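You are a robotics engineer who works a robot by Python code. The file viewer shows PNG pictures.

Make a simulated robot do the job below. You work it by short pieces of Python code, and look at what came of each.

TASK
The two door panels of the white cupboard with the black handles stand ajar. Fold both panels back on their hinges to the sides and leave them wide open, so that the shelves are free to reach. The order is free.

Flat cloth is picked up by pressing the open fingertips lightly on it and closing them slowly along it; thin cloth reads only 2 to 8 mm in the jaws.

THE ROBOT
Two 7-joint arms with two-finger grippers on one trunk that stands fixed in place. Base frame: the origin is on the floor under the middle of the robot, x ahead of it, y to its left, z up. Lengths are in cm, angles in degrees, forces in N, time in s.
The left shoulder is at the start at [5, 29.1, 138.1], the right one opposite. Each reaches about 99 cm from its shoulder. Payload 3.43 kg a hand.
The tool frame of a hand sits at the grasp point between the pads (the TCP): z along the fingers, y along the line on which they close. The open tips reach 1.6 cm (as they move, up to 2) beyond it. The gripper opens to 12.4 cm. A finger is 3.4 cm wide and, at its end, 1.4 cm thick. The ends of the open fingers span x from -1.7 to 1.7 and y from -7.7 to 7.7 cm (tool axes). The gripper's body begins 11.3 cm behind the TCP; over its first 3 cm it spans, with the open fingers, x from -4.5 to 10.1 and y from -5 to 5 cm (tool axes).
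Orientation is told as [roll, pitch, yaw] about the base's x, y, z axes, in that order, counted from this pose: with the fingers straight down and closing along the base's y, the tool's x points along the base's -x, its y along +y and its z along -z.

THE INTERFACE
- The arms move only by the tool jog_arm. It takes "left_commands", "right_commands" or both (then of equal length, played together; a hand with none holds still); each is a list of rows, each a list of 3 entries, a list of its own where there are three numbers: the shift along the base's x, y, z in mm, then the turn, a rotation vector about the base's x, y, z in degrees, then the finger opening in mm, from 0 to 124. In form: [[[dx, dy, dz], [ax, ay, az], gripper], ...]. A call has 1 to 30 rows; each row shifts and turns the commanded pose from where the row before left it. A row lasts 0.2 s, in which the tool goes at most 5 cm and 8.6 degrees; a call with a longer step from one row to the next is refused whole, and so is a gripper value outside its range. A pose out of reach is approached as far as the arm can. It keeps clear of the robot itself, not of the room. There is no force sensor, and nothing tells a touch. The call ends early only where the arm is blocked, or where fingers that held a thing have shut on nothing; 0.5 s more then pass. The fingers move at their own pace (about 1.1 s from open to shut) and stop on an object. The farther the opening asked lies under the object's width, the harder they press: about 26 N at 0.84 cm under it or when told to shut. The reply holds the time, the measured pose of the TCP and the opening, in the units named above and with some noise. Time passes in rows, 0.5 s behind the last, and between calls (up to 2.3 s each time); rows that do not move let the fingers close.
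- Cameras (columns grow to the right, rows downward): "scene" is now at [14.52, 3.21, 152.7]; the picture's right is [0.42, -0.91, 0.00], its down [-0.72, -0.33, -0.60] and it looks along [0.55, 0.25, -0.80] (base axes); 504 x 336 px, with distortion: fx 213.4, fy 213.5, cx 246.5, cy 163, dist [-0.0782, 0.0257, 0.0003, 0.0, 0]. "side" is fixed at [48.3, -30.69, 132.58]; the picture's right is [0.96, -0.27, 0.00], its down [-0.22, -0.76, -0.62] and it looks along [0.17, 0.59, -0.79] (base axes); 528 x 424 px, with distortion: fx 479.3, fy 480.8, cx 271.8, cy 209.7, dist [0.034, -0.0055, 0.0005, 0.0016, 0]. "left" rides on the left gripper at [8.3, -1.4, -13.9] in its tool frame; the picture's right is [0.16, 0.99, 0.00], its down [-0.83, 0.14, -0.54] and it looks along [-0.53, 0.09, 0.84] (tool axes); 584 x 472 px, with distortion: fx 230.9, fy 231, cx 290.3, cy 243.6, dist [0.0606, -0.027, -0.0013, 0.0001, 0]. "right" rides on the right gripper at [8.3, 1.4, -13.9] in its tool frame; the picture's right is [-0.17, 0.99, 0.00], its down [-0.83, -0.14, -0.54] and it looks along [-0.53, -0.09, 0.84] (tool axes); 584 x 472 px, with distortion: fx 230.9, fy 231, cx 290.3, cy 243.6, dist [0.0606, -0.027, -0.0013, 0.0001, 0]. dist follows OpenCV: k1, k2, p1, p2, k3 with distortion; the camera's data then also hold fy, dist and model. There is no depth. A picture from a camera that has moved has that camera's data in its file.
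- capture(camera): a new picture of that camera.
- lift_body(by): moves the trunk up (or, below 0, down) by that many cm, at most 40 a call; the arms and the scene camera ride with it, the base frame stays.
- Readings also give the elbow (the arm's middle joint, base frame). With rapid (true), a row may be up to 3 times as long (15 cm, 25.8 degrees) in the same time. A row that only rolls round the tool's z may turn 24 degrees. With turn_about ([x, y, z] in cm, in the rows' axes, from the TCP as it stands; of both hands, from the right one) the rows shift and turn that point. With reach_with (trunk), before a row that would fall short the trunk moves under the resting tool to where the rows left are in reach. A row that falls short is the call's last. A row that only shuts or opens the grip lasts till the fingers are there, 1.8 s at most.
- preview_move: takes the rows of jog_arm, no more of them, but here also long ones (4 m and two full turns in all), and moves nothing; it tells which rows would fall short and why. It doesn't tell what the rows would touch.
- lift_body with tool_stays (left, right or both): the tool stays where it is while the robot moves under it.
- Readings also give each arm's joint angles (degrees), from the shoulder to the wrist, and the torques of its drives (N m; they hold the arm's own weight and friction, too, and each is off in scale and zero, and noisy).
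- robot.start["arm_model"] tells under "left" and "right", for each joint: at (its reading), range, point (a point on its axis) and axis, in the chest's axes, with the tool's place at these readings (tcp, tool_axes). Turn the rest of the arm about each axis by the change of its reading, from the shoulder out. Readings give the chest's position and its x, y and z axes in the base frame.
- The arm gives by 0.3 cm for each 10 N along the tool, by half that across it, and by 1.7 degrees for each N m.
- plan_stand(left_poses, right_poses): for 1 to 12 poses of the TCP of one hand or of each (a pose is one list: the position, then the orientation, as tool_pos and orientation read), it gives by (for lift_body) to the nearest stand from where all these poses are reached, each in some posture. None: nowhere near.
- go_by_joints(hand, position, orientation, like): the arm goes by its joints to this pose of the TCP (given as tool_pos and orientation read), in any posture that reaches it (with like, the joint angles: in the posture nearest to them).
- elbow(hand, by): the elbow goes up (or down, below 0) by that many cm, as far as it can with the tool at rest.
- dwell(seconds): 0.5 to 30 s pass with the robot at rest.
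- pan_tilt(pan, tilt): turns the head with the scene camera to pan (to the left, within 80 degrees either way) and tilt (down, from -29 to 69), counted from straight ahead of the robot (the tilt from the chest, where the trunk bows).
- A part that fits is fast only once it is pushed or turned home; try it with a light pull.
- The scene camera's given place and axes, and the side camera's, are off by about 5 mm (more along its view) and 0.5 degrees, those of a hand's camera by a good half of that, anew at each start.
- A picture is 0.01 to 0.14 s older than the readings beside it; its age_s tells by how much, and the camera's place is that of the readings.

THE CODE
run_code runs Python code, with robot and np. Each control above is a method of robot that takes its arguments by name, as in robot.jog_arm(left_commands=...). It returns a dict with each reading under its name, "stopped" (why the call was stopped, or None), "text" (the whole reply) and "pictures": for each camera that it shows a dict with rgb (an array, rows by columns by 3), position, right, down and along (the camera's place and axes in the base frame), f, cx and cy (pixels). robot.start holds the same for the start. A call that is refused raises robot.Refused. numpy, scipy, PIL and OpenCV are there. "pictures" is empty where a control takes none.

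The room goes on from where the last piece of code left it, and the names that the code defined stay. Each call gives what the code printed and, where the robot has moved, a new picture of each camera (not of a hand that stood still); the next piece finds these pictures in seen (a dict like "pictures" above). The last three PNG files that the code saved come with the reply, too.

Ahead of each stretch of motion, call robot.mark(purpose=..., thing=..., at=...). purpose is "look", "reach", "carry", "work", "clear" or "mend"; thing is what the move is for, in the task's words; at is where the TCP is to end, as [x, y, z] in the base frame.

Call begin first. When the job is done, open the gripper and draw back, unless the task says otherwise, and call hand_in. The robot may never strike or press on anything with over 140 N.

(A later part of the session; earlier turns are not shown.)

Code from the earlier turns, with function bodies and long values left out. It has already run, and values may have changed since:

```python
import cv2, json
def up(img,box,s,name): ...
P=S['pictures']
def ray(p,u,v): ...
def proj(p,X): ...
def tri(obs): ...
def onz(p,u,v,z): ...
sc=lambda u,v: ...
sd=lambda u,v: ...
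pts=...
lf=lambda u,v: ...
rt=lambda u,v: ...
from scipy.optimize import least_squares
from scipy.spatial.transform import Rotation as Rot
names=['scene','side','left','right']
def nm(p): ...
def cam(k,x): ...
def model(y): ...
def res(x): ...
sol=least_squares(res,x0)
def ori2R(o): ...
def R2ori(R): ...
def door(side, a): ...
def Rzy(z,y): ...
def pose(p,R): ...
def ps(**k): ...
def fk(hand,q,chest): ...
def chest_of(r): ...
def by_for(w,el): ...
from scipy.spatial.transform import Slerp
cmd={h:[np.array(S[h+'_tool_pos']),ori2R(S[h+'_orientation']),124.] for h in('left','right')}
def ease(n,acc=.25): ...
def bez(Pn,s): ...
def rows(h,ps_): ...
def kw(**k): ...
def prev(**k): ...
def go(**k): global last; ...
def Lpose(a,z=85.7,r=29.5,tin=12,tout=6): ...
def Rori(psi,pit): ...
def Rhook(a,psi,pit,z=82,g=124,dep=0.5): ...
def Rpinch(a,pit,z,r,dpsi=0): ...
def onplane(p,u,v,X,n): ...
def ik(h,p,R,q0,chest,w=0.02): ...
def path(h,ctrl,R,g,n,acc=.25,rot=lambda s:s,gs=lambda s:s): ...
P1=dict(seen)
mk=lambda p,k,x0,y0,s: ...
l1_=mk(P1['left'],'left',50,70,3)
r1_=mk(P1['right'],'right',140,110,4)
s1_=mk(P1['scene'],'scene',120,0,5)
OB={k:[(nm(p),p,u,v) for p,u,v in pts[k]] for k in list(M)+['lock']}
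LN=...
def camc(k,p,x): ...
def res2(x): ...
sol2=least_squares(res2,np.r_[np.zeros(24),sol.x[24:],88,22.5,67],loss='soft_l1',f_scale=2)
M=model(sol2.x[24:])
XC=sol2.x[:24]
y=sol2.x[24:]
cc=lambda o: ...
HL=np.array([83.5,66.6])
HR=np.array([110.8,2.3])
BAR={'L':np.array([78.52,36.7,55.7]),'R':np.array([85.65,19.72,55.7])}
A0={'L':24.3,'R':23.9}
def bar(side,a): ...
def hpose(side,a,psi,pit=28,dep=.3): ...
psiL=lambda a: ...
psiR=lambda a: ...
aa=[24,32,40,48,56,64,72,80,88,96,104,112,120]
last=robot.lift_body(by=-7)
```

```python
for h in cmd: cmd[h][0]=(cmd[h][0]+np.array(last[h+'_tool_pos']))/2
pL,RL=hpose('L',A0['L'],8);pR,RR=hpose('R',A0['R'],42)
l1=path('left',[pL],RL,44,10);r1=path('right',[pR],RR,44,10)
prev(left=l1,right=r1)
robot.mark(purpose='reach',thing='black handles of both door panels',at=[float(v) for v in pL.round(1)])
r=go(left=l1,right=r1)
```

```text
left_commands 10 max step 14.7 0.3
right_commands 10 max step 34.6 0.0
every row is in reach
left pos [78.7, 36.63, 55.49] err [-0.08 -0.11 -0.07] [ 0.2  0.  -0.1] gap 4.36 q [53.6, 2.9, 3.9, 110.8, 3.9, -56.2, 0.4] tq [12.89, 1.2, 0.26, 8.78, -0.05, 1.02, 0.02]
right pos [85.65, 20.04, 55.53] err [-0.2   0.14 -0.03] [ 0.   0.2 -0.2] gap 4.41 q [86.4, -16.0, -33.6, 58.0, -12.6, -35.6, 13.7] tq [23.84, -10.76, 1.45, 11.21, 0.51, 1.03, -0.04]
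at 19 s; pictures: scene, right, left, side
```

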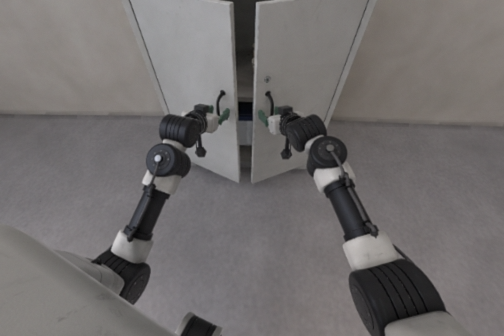

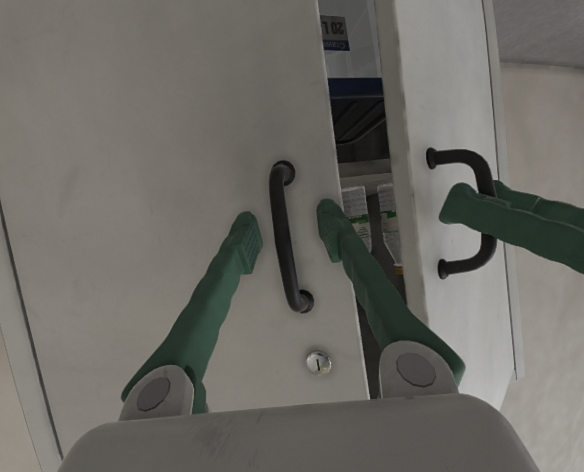

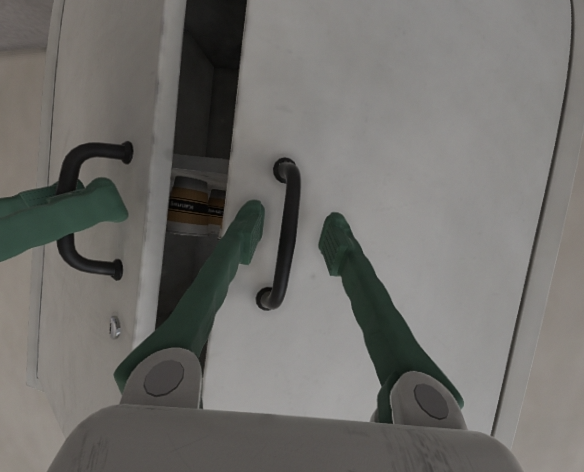

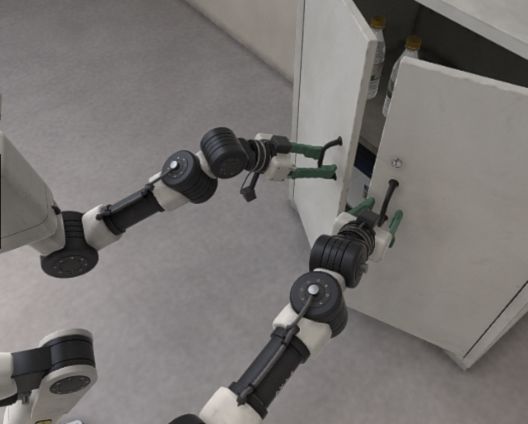

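```python
P2=dict(seen)
def darkcenter(img,v,u0,u1):
    g=img[v,u0:u1].astype(float);m=(g.max(1)<60)&(np.abs(g[:,1]-g[:,0])<8);return u0+np.where(m)[0].mean(),m.sum()
for h,s in(('left','L'),('right','R')):
    c=camc(h,P2[h],XC);p=np.array(last[h+'_tool_pos']);R=ori2R(last[h+'_orientation'])
    uv=proj(c,BAR[s])[0];print(h,'tcp',proj(c,p)[0].round(1),'bar',uv.round(1),'seen',darkcenter(c['rgb'],int(round(uv[1])),268,310))
up(P2['left']['rgb'],(0,120,400,340),3,'a.png');up(P2['right']['rgb'],(184,120,584,340),3,'b.png')
```

```text
left tcp [286.4 235.7] bar [287.5 239.1] seen (np.float64(287.5), np.int64(16))
right tcp [286.2 240.2] bar [283.  243.3] seen (np.float64(283.0), np.int64(17))
at 19 s; pictures: a.png, b.png
```

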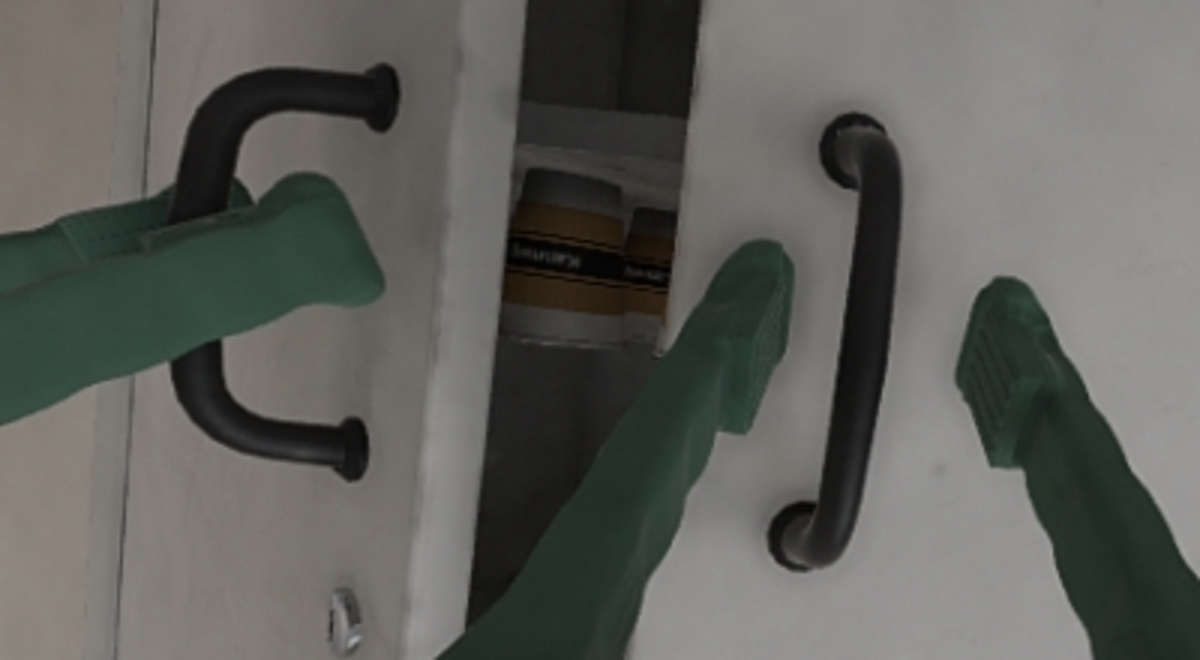

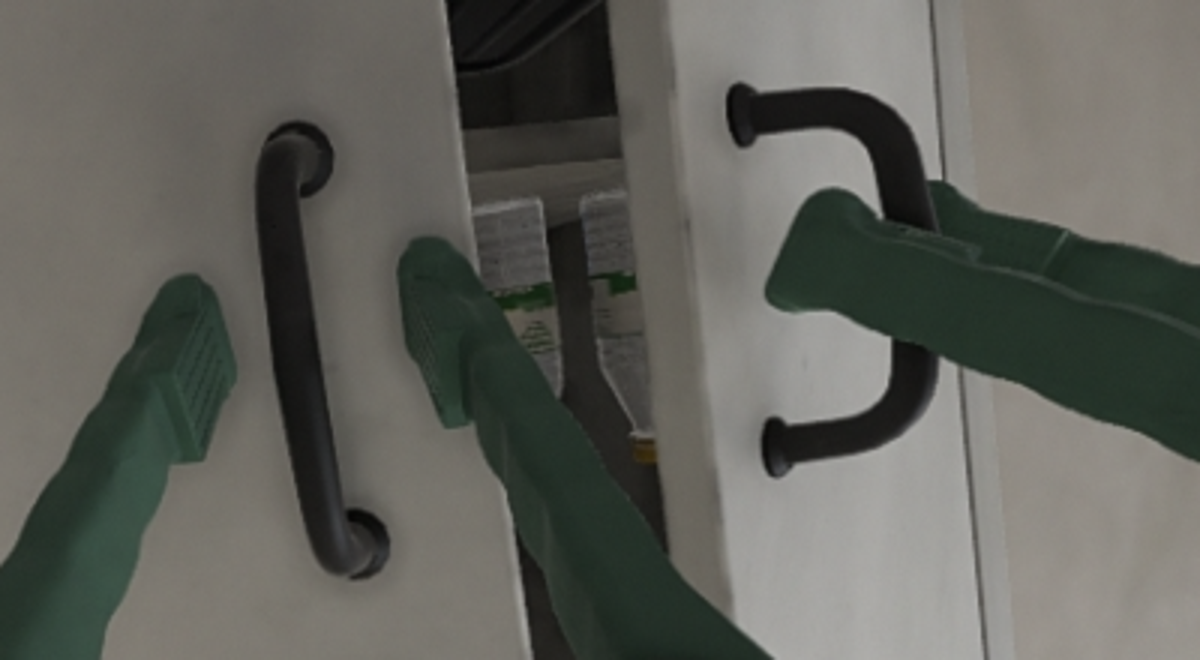

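```python
G=3.
robot.mark(purpose='reach',thing='black handles of both door panels',at=[float(v) for v in pL.round(1)])
r=go(left=[(cmd['left'][0],cmd['left'][1],G)],right=[(cmd['right'][0],cmd['right'][1],G)])
ang=dict(A0)
def arc(s,a1,n,acc=.25):
    f=psiL if s=='L' else psiR
    return [(*hpose(s,a,f(a)),G) for a in ang[s]+(a1-ang[s])*ease(n,acc)]
if all(.6<r[h+'_finger_gap']<1.5 for h in cmd):
    l1=arc('L',78,18);r1=arc('R',78,18)
    t=robot.preview_move(**kw(left=l1,right=r1))['text'];print(t)
    if 'every row is in reach' in t:
        robot.mark(purpose='work',thing='both door panels',at=[float(v) for v in l1[-1][0].round(1)])
        r=go(left=l1,right=r1);ang={'L':78,'R':78}
```

```text
left pos [78.69, 36.59, 55.5] err [-0.09 -0.15 -0.06] [ 0.2  0.  -0. ] gap 0.37 q [53.6, 2.9, 3.9, 110.8, 4.0, -56.2, 0.4] tq [13.29, 2.59, 0.8, 8.74, 0.16, 0.93, 0.0]
right pos [85.9, 19.75, 55.31] err [ 0.05 -0.15 -0.25] [-0.   0.  -0.3] gap 0.48 q [86.5, -15.9, -33.4, 57.7, -12.9, -35.3, 13.7] tq [22.81, -13.88, -0.25, 11.01, -1.12, 1.34, -0.01]
at 21 s; pictures: scene, right, left, side
```

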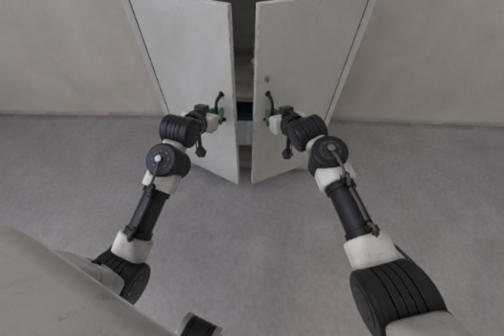

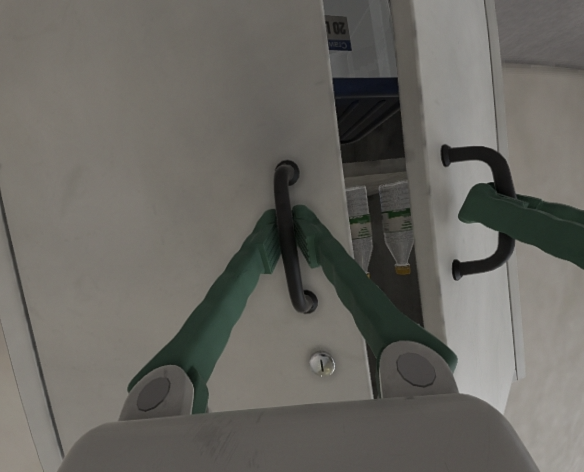

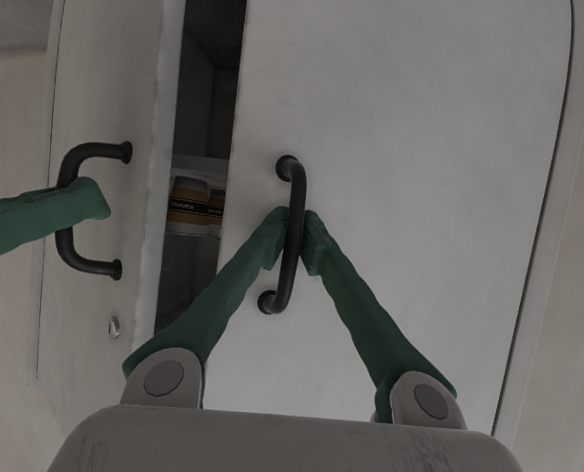

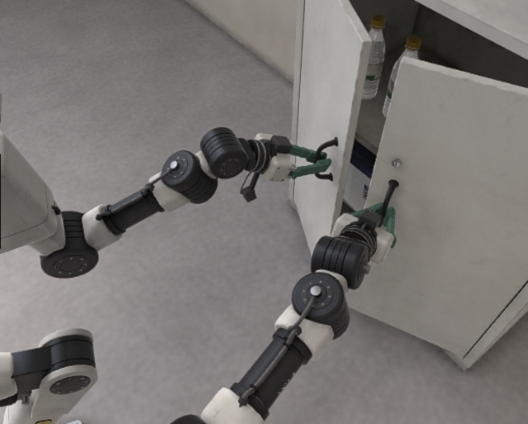

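```python
def arc(s,a1,n,acc=.25):
    f=psiL if s=='L' else psiR
    return [(*hpose(s,a,f(a),dep=np.interp(a,[24,70],[.3,.6])),G) for a in ang[s]+(a1-ang[s])*ease(n,acc)]
l1=arc('L',78,20,.3);r1=arc('R',78,20,.3)
t=robot.preview_move(**kw(left=l1,right=r1))['text'];print(t)
if 'every row is in reach' in t:
    robot.mark(purpose='work',thing='both door panels',at=[float(v) for v in l1[-1][0].round(1)])
    r=go(left=l1,right=r1);ang={'L':78,'R':78};print(r['left_elbow'],r['right_elbow'])
```

```text
every row is in reach
left pos [56.84, 52.8, 55.33] err [-0.13  0.01 -0.09] [-0.2 -0.3 -0.2] gap 0.37 q [25.5, 25.9, 48.3, 118.7, -65.4, -14.5, 46.6] tq [1.87, 13.77, 5.85, 6.81, 2.08, 0.46, -0.11]
right pos [82.12, -7.49, 55.34] err [-0.09 -0.09 -0.08] [0.2 0.1 0.2] gap 0.1 q [82.7, 11.4, -10.4, 73.6, -66.6, -22.8, 25.9] tq [21.58, 3.42, 2.54, 7.97, -0.08, 0.27, -0.13]
[6.59, 48.2, 58.91] [41.43, -36.05, 62.38]
at 26 s; pictures: scene, right, left, side
```

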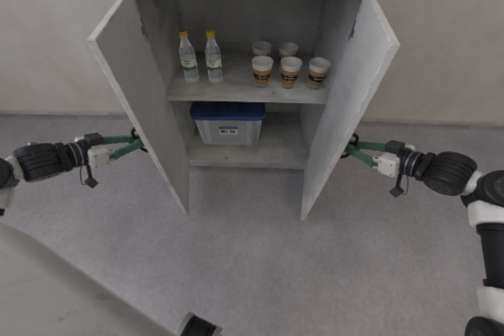

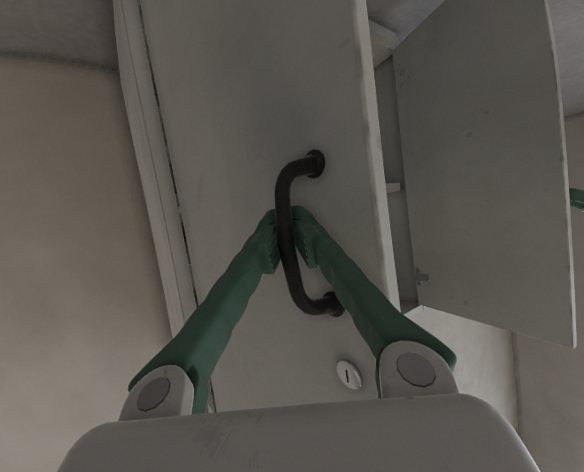

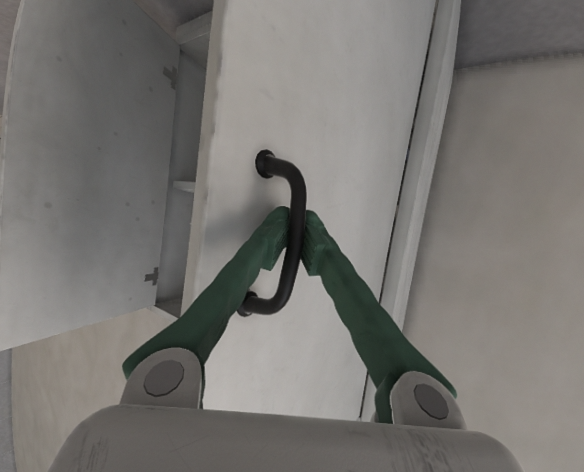

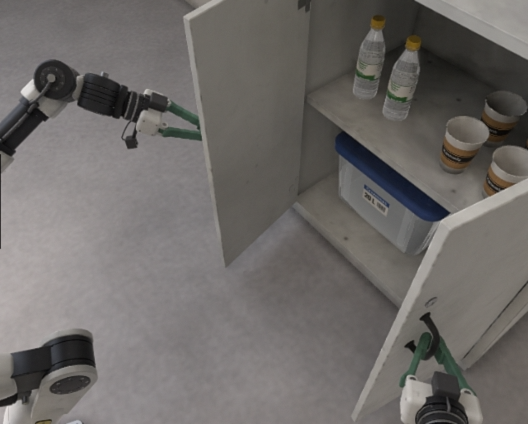

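```python
P3=dict(seen)
up(P3['left']['rgb'],(200,130,360,340),5,'a.png');up(P3['right']['rgb'],(230,130,390,340),5,'b.png');up(P3['scene']['rgb'],(70,0,420,230),4,'c.png')
```

```text
at 26 s; pictures: a.png, b.png, c.png
```

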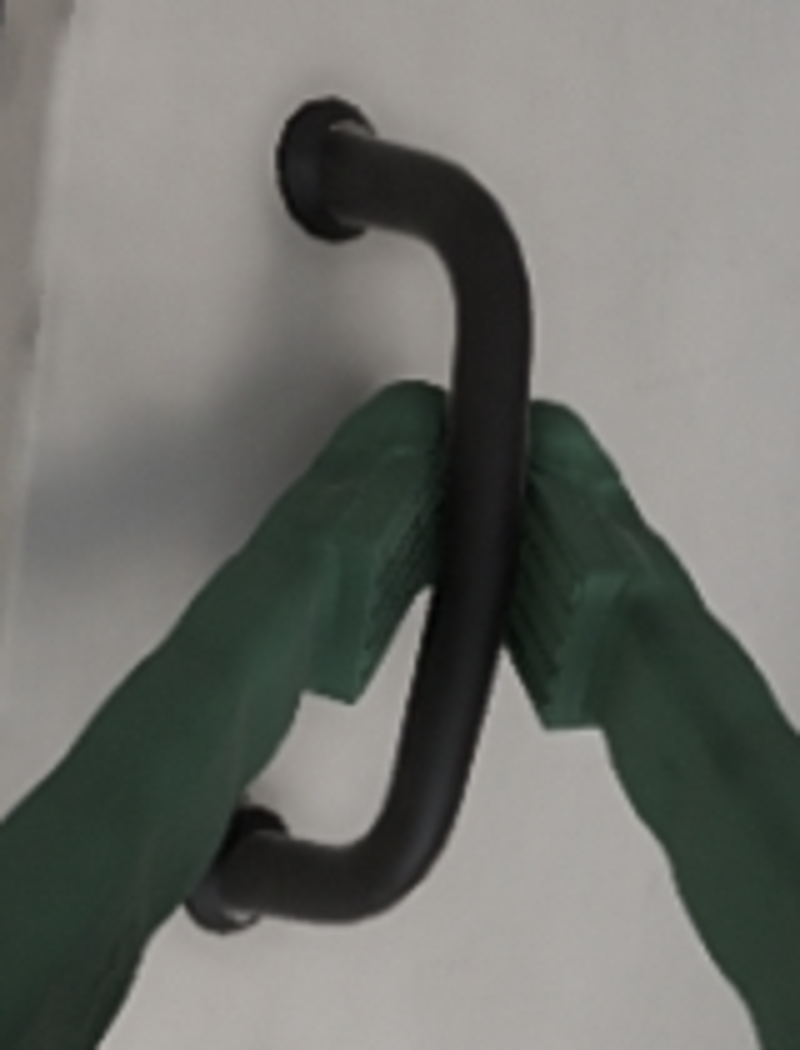

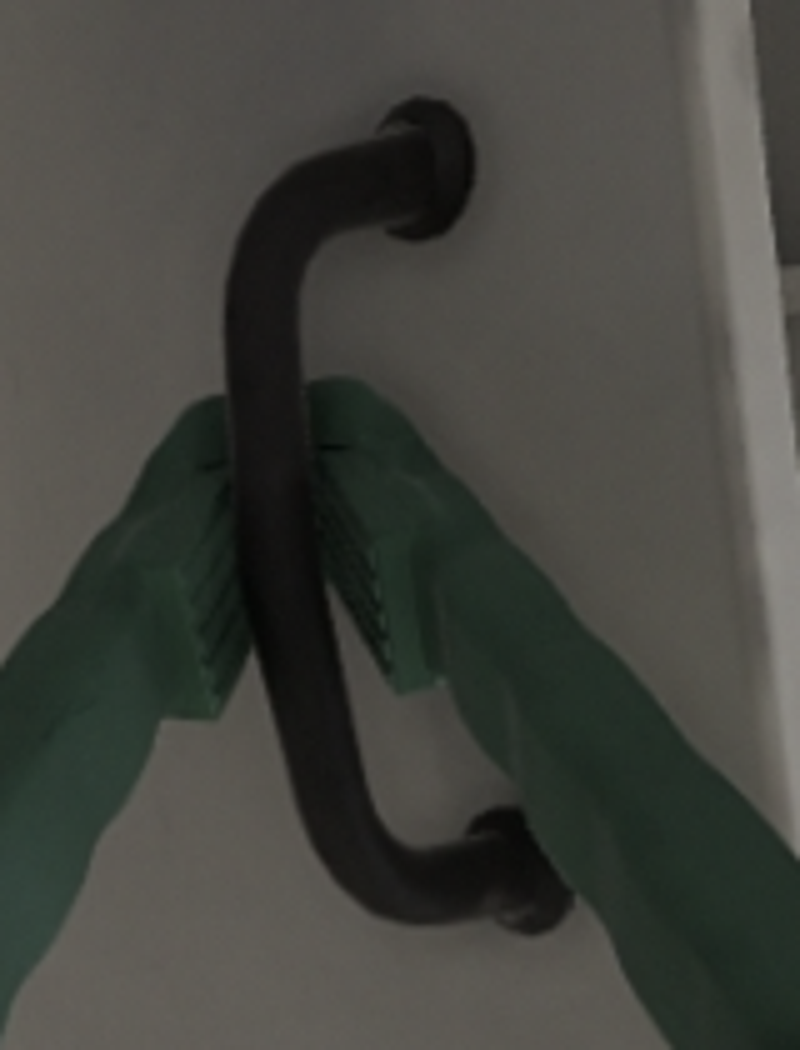

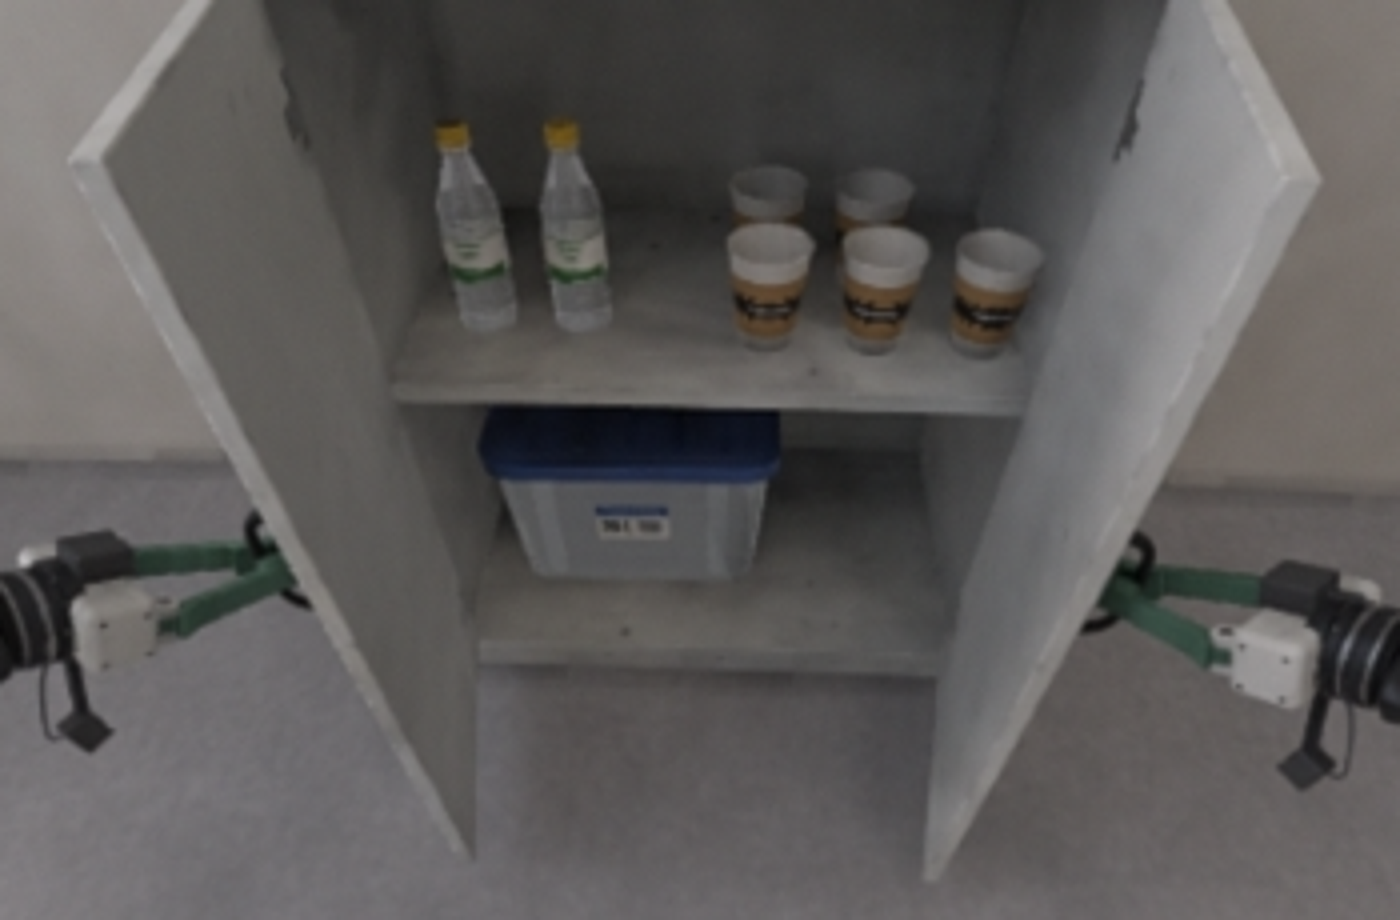

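```python
def fitxy(obs,x0):
    s=least_squares(lambda x:np.concatenate([proj(camc(c,p,XC),[x[0],x[1],z])[0]-[u,v] for (c,p,u,v),z in obs]),x0);return s.x,s.fun.round(1)
def polar(s,xy,ref):
    H=HL if s=='L' else HR;a=xy-H;b=np.array(ref[:2])-H
    d=np.degrees(np.arctan2(b[0]*a[1]-b[1]*a[0],a@b));return round(A0[s]+(-d if s=='L' else d),1),round(np.linalg.norm(a)-np.linalg.norm(b),2)
l3=mk(P3['left'],'left',200,130,5);r3=mk(P3['right'],'right',230,130,5);s3=mk(P3['scene'],'scene',70,0,4)
x,e=fitxy([(l3(326,170),50.1),(l3(237,870),61.19)],[60,50]);print(x,e,polar('L',x,M['LhT']))
x,e=fitxy([(r3(425,170),50.1),(r3(519,870),61.19)],[82,-4]);print(x,e,polar('R',x,M['RhT']))
x,e=fitxy([(s3(70,160),87.48),(s3(458,853),6.05),(('side',P3['side'],183,18),87.48)],[56,48]);print(x,e,polar('L',x,M['Ltop']))
x,e=fitxy([(s3(1320,180),87.48),(s3(937,882),6.05)],[76,-4]);print(x,e,polar('R',x,M['Rtop']))
psiL=lambda a:np.interp(a,[24,45,70,78,90,110,130,140],[8,-2,-10,-12.8,-19,-29,-39,-44])
psiR=lambda a:np.interp(a,[24,45,70,78,90,100,110,120,125],[42,50,58,59.6,64,66,65,58,54])
aa=[84,90,96,102,108,112,116,120,125,130,135,140]
prev(left=[(*hpose('L',a,psiL(a),dep=.6),G) for a in aa]);prev(right=[(*hpose('R',a,psiR(a),dep=.6),G) for a in aa[:9]])
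```

```text
[58.57984897 50.14490369] [ 1.3 -5.   0.  -4.2] (np.float64(78.9), np.float64(-0.24))
[80.85215618 -4.35449447] [-0.7 -2.1  0.1 -1.7] (np.float64(78.7), np.float64(0.41))
[54.7920335  47.41667192] [-1.  -1.2  1.4  3.   0.9 -0.3] (np.float64(79.3), np.float64(0.23))
[76.70230206 -5.12751911] [ 0.2 -0.6 -0.6  0.6] (np.float64(79.3), np.float64(0.26))
left_commands 12 max step 31.5 3.1
left hand would fall short: row 11, 12 (row 11: the arm is stretched; short by 0.7 cm and 1.0 degrees; no clear posture reaches the last pose from here; it does with the tool turned by [22.0, 8.0, 19.0] degrees about the base axes; with reach_with the robot looks for a place from which the rows are in reach)
right_commands 9 max step 32.1 4.0
right hand would fall short: row 9 (row 9: the arm is stretched; short by 0.9 cm and 1.0 degrees; the last pose is in reach with the trunk moved by -5.0 cm; with reach_with the robot looks for a place from which the rows are in reach)
at 26 s; pictures: scene, side
```

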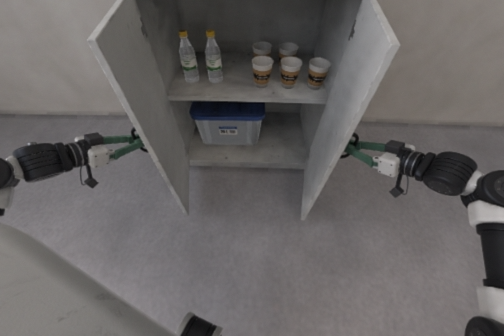

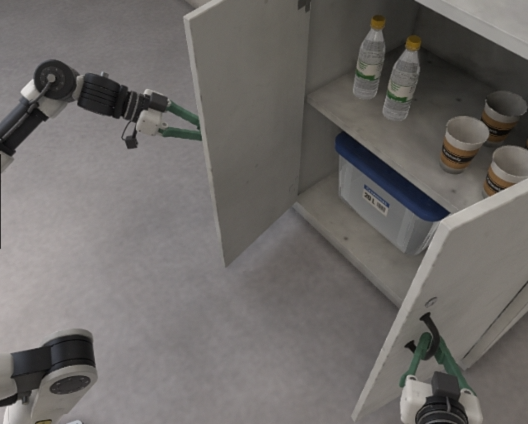

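```python
HS={'L':'left','R':'right'}
def load(s,r):
    h=HS[s];n=door(s,ang[s]+7)[2]
    lag=-(np.array(r[h+'_tool_pos'])-cmd[h][0])@n
    ro=Rot.from_matrix(ori2R(r[h+'_orientation'])@cmd[h][1].T).magnitude()*57.3
    tw=np.hypot(*r[h+'_joint torques'][4:6])
    return round(lag,2),round(ro,2),r[h+'_finger_gap'],round(tw,2)
robot.mark(purpose='work',thing='both door panels',at=[float(v) for v in hpose('L',112,psiL(112))[0].round(1)])
for a1,n in ((92,7),(97,3),(102,3),(107,3),(112,3)):
    r=go(left=arc('L',a1,n),right=arc('R',a1,n));ang={'L':a1,'R':a1}
    L=[load(s,r) for s in 'LR'];print(a1,L)
    if r['stopped'] or any(l[0]>.3 or l[1]>1.0 or l[2]>.8 or l[3]>4 for l in L):break
```

```text
left pos [54.59, 59.83, 55.45] err [0.15 0.15 0.03] [-0.4  0.3 -0.2] gap 0.32 q [20.4, 37.3, 52.3, 104.3, -67.5, 2.7, 40.5] tq [0.24, 17.8, 8.46, 6.8, 1.31, 0.81, -0.17]
right pos [85.54, -14.19, 55.46] err [ 0.05 -0.13  0.04] [-0.1  0.3  0.2] gap 0.07 q [93.6, 16.6, -11.8, 53.4, -72.8, -12.4, 16.5] tq [24.56, 5.92, 3.22, 7.78, -0.18, 0.14, -0.16]
92 [(np.float64(-0.11), 0.51, 0.32, np.float64(1.54)), (np.float64(-0.14), 0.42, 0.07, np.float64(0.23))]
left pos [54.13, 62.33, 55.43] err [0.17 0.07 0.01] [-0.4 -0.  -0. ] gap 0.32 q [20.0, 41.1, 52.8, 97.6, -68.8, 8.1, 36.5] tq [-1.41, 16.63, 7.93, 5.5, 0.08, 0.47, -0.13]
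right pos [87.11, -16.28, 55.41] err [ 0.07 -0.06 -0.01] [0.1 0.3 0.1] gap 0.05 q [98.9, 17.5, -13.8, 42.8, -73.7, -8.5, 11.0] tq [26.32, 7.75, 3.02, 7.45, -0.83, 0.05, -0.1]
97 [(np.float64(-0.04), 0.42, 0.32, np.float64(0.48)), (np.float64(-0.09), 0.31, 0.05, np.float64(0.83))]
left pos [54.07, 64.98, 55.54] err [0.36 0.11 0.12] [-0.3  0.  -0.3] gap 0.29 q [18.8, 46.6, 51.3, 89.9, -68.7, 14.4, 32.6] tq [-1.54, 17.7, 7.9, 5.06, -0.02, 0.32, -0.19]
right pos [88.83, -18.14, 55.36] err [ 0.04  0.09 -0.06] [-0.1  0.4  0.3] gap 0.05 q [106.6, 17.4, -18.0, 27.4, -73.7, -3.9, 3.6] tq [27.75, 8.83, 2.96, 7.32, -0.9, 0.06, -0.14]
102 [(np.float64(-0.08), 0.44, 0.29, np.float64(0.32)), (np.float64(0.04), 0.55, 0.05, np.float64(0.9))]
left pos [53.98, 65.95, 55.39] err [ 0.3  -1.55 -0.03] [-1.3 -0.3 -0.6] gap 0.19 q [19.8, 50.3, 48.6, 83.5, -69.9, 19.3, 28.9] tq [-2.89, 25.72, 20.71, -7.54, 6.64, -5.62, -0.42]
right pos [89.68, -19.02, 55.46] err [-1.03  1.07  0.04] [1.1 1.4 0.9] gap 1.1 q [116.5, 17.4, -53.8, 16.0, -65.6, 28.5, 13.1] tq [38.92, 27.59, 4.01, -6.34, 13.18, -3.99, -0.74]
107 [(np.float64(1.54), 1.45, 0.19, np.float64(8.7)), (np.float64(1.48), 1.97, 1.1, np.float64(13.77))]
at 33 s; pictures: scene, right, left, side
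```

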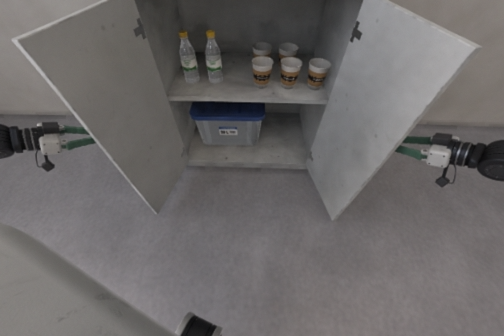

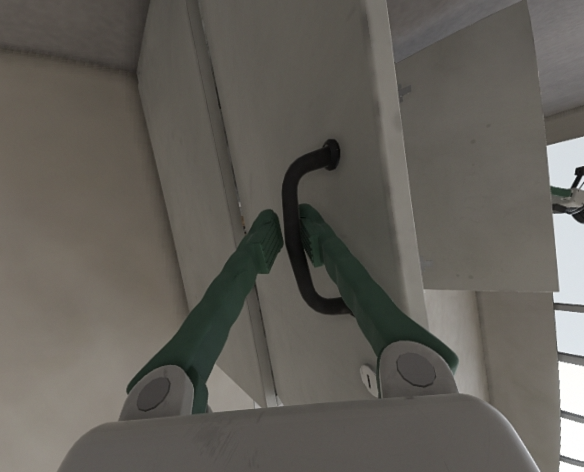

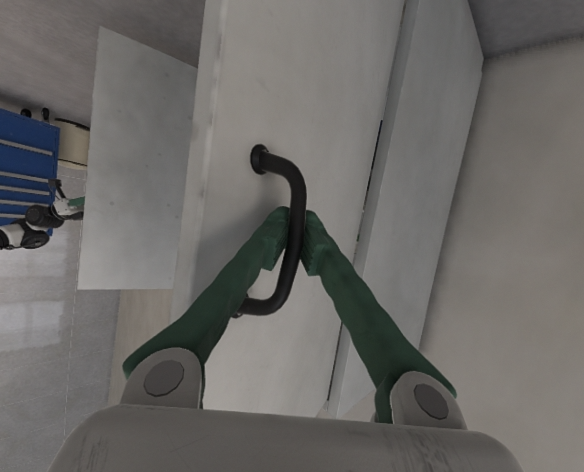

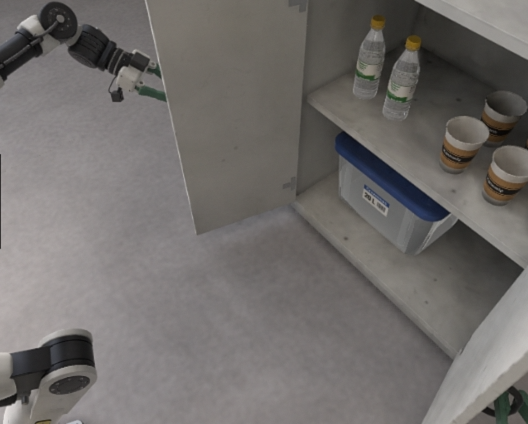

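```python
P4=dict(seen);BX={}
for h,s,uv in(('left','L',(259,159)),('right','R',(332,154))):
    c=camc(h,P4[h],XC);p=np.array(last[h+'_tool_pos']);R=ori2R(last[h+'_orientation'])
    base=onz(c,*uv,50.1);u,w=darkcenter(c['rgb'],245,275,312)
    o,d=ray(c,u,245);H=HL if s=='L' else HR
    print(h,'base',base.round(2),polar(s,base[:2],M[s+'hB']),u,w,'bar at z',(R.T@(onz(c,u,245,55.7)-p)).round(2))
    for dz in(-.6,-1.2,-1.8):
        X=onplane(c,u,245,p+R[:,2]*dz,R[:,2]);print(dz,X.round(2),(R.T@(X-p)).round(2),polar(s,X[:2],BAR[s]))
        if dz==-1.2:BX[s]=X
sc4=P4['scene']
x,e=fitxy([(('scene',sc4,11,39.5),87.48),(('scene',sc4,155,213),6.05)],[50,60]);print(x,e,polar('L',x,M['Ltop']))
x,e=fitxy([(('scene',sc4,480,46),87.48),(('scene',sc4,334,220),6.05)],[82,-20]);print(x,e,polar('R',x,M['Rtop']))
up(P4['left']['rgb'],(180,120,360,350),4,'a.png');up(P4['right']['rgb'],(230,120,420,400),4,'b.png')
```

```text
left base [54.85 62.04 50.1 ] (np.float64(103.3), np.float64(-1.1)) 294.5 20 bar at z [ 1.38  0.1  -3.37]
-0.6 [53.89 66.54 56.  ] [-0.39  0.46 -0.6 ] (np.float64(104.7), np.float64(-0.7))
-1.2 [53.23 66.8  55.93] [-0.    0.39 -1.2 ] (np.float64(105.2), np.float64(-0.04))
-1.8 [52.56 67.07 55.87] [ 0.38  0.31 -1.8 ] (np.float64(105.7), np.float64(0.63))
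right base [ 86.31 -16.02  50.1 ] (np.float64(102.9), np.float64(0.31)) 296.88 25 bar at z [ 1.44  0.95 -3.22]
-0.6 [ 88.82 -19.1   55.98] [-0.25  0.77 -0.6 ] (np.float64(102.8), np.float64(0.08))
-1.2 [ 88.5  -19.73  55.92] [ 0.14  0.81 -1.2 ] (np.float64(103.3), np.float64(0.76))
-1.8 [ 88.17 -20.36  55.85] [ 0.53  0.85 -1.8 ] (np.float64(103.6), np.float64(1.43))
[49.0839473  61.32449112] [-0.3 -1.3  0.8  1.2] (np.float64(104.4), np.float64(0.52))
[ 83.07609228 -18.59872181] [ 0.1 -0.4 -0.4  0.3] (np.float64(104.0), np.float64(0.08))
at 33 s; pictures: a.png, b.png
```

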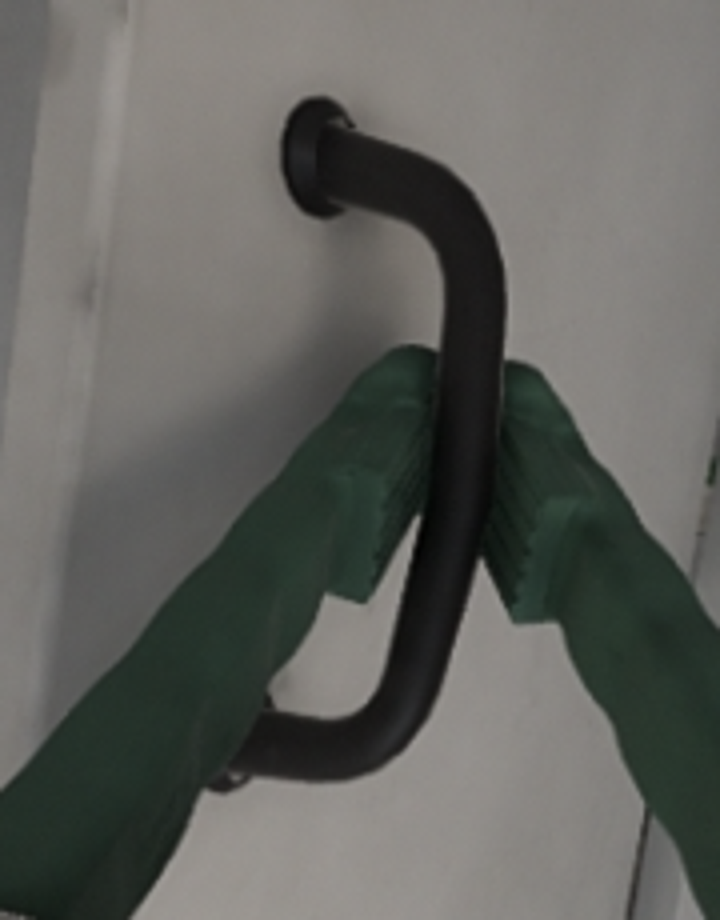

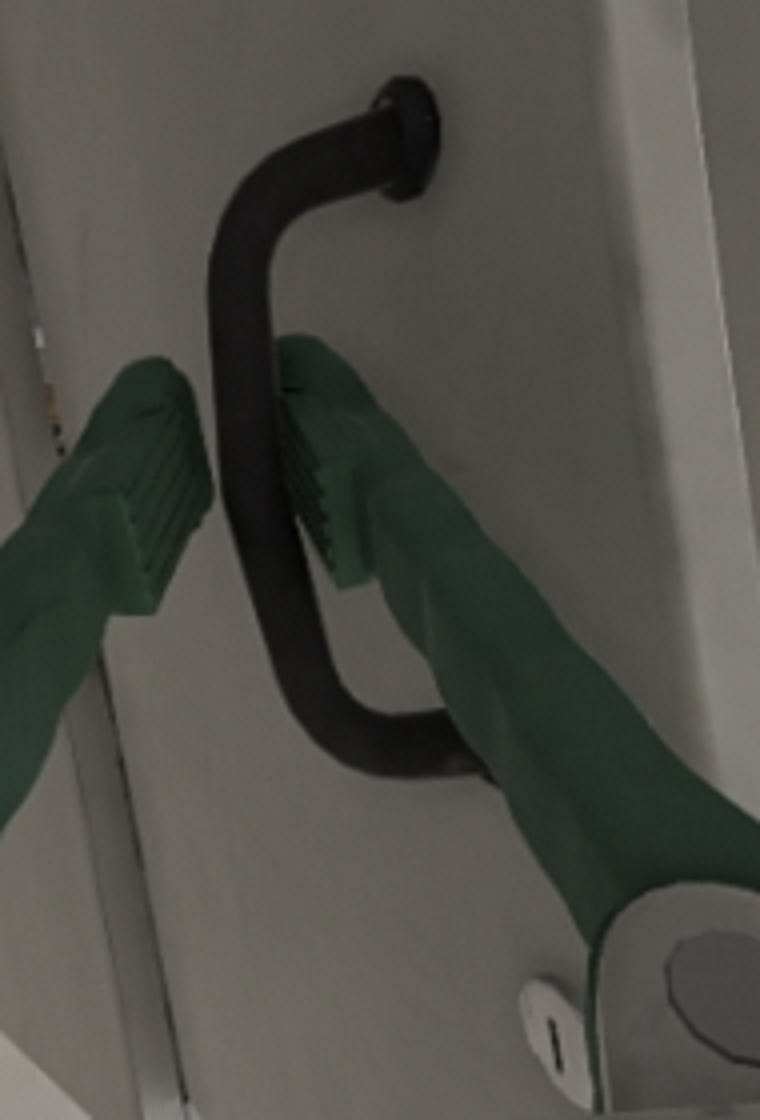

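```python
print('cart',onz(P['right'],45,380,0).round(0),onz(P4['left'],50,112,0).round(0))
def release(s,B,psi,end,psi2):
    h=HS[s];R=Rori(psi,28);p=np.r_[B,55.6]+R[:,2]*.4;p0,Ra,_=cmd[h]
    sl=Slerp([0,1],Rot.from_matrix([Ra,R]));d=np.array([np.cos(np.radians(psi)),np.sin(np.radians(psi)),0])
    out=[(p0+(p-p0)*t,sl(t).as_matrix(),22.) for t in (.45,.85,1.)]
    for t in ease(13,.4):
        q=bez([p,p-d*6,p-d*11+[0,0,1],end],t);k=np.clip((np.linalg.norm(q-p)-4.5)/(np.linalg.norm(end-p)-4.5),0,1)
        out.append((q,Rori(psi+(psi2-psi)*k,28),22+(100-22)*k))
    return out
l1=release('L',[53.3,66.45],-26.5,np.array([38,71,59.]),-18);r1=release('R',[88.95,-19.25],65,np.array([75,-33,59.]),50)
K=kw(left=l1,right=r1);t=robot.preview_move(**K)['text'];print(t)
if 'every row is in reach' in t:
    robot.mark(purpose='clear',thing='both door panels',at=[38,71,59])
    r=go(left=l1,right=r1)
```

```text
cart [ 170. -203.    0.] [ 139. -192.    0.]
every row is in reach
left pos [38.0, 71.01, 58.98] err [ 0.    0.01 -0.02] [ 0.1  0.1 -0. ] gap 9.85 q [-7.5, 39.5, 72.8, 93.8, -67.8, 27.5, 32.1] tq [-6.54, 12.53, 9.65, 4.06, 1.06, 0.71, -0.06]
right pos [74.84, -33.21, 58.91] err [-0.16 -0.21 -0.09] [-0.3  0.1 -0.1] gap 10.1 q [68.6, 46.3, -7.5, 93.8, -62.0, 0.5, 44.9] tq [17.7, 15.29, 7.56, 5.98, 1.46, 0.86, -0.09]
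at 39 s; pictures: scene, right, left, side
```

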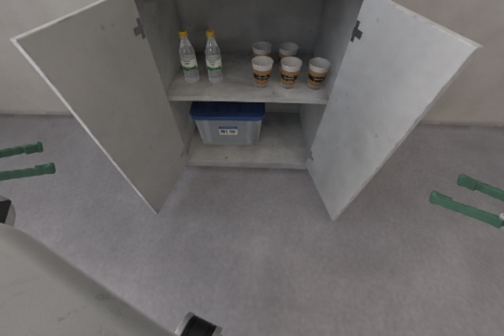

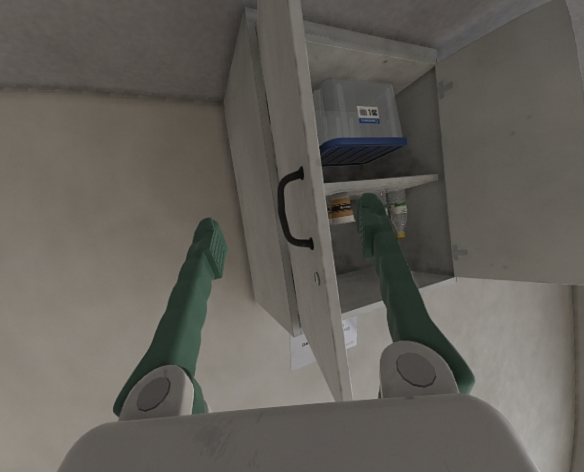

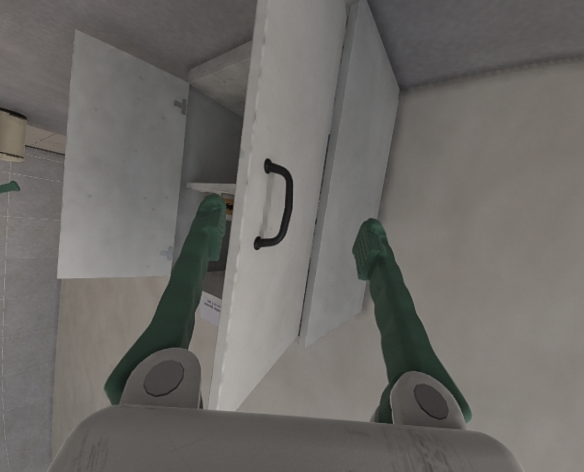

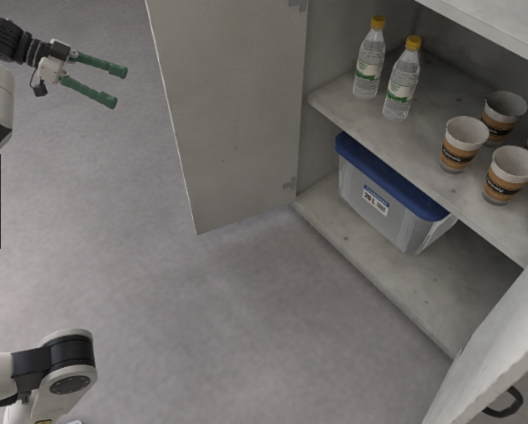

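```python
P5=dict(seen)
c=robot.capture(camera='scene')['pictures']['scene']
g=lambda im:cv2.cvtColor(im,cv2.COLOR_RGB2GRAY)
p0=np.float32([[11,39.5],[480,46],[183,34],[211,34],[262,72],[290,73],[318,74],[228,131]])[:,None]
p1,st,_=cv2.calcOpticalFlowPyrLK(g(P4['scene']['rgb']),g(c['rgb']),p0,None,winSize=(15,15));print((p1-p0)[:,0].round(1))
for s,i in(('L',0),('R',1)):
    x,e=fitxy([(('scene',c,*p1[i,0]),87.48),(('scene',c,*[(155,213),(334,220)][i]),6.05)],[[50,60],[82,-20]][i]);print(s,polar(s,x,M[s+'top']))
print('sign corner start vs now',tri([(camc('scene',P['scene'],XC),334,38),(camc('right',P5['right'],XC),291,370)]))
```

```text
[[-1.4 -0.4]
 [ 1.5 -0.4]
 [-0.2 -0.7]
 [-0.2  0.1]
 [ 0.3 -0.3]
 [-0.4 -0.4]
 [ 0.  -0.4]
 [-0.  -0.2]]
L (np.float64(104.3), np.float64(0.54))
R (np.float64(103.9), np.float64(0.13))
sign corner start vs now (array([126.63950277,  10.34610721, 110.7849395 ]), [array([ 0.3, -0.1]), array([ 0.2, -0.3])])
at 40 s; pictures: none, as the robot has not moved
```

Request:
hand_in()

```text
Handed in.
```

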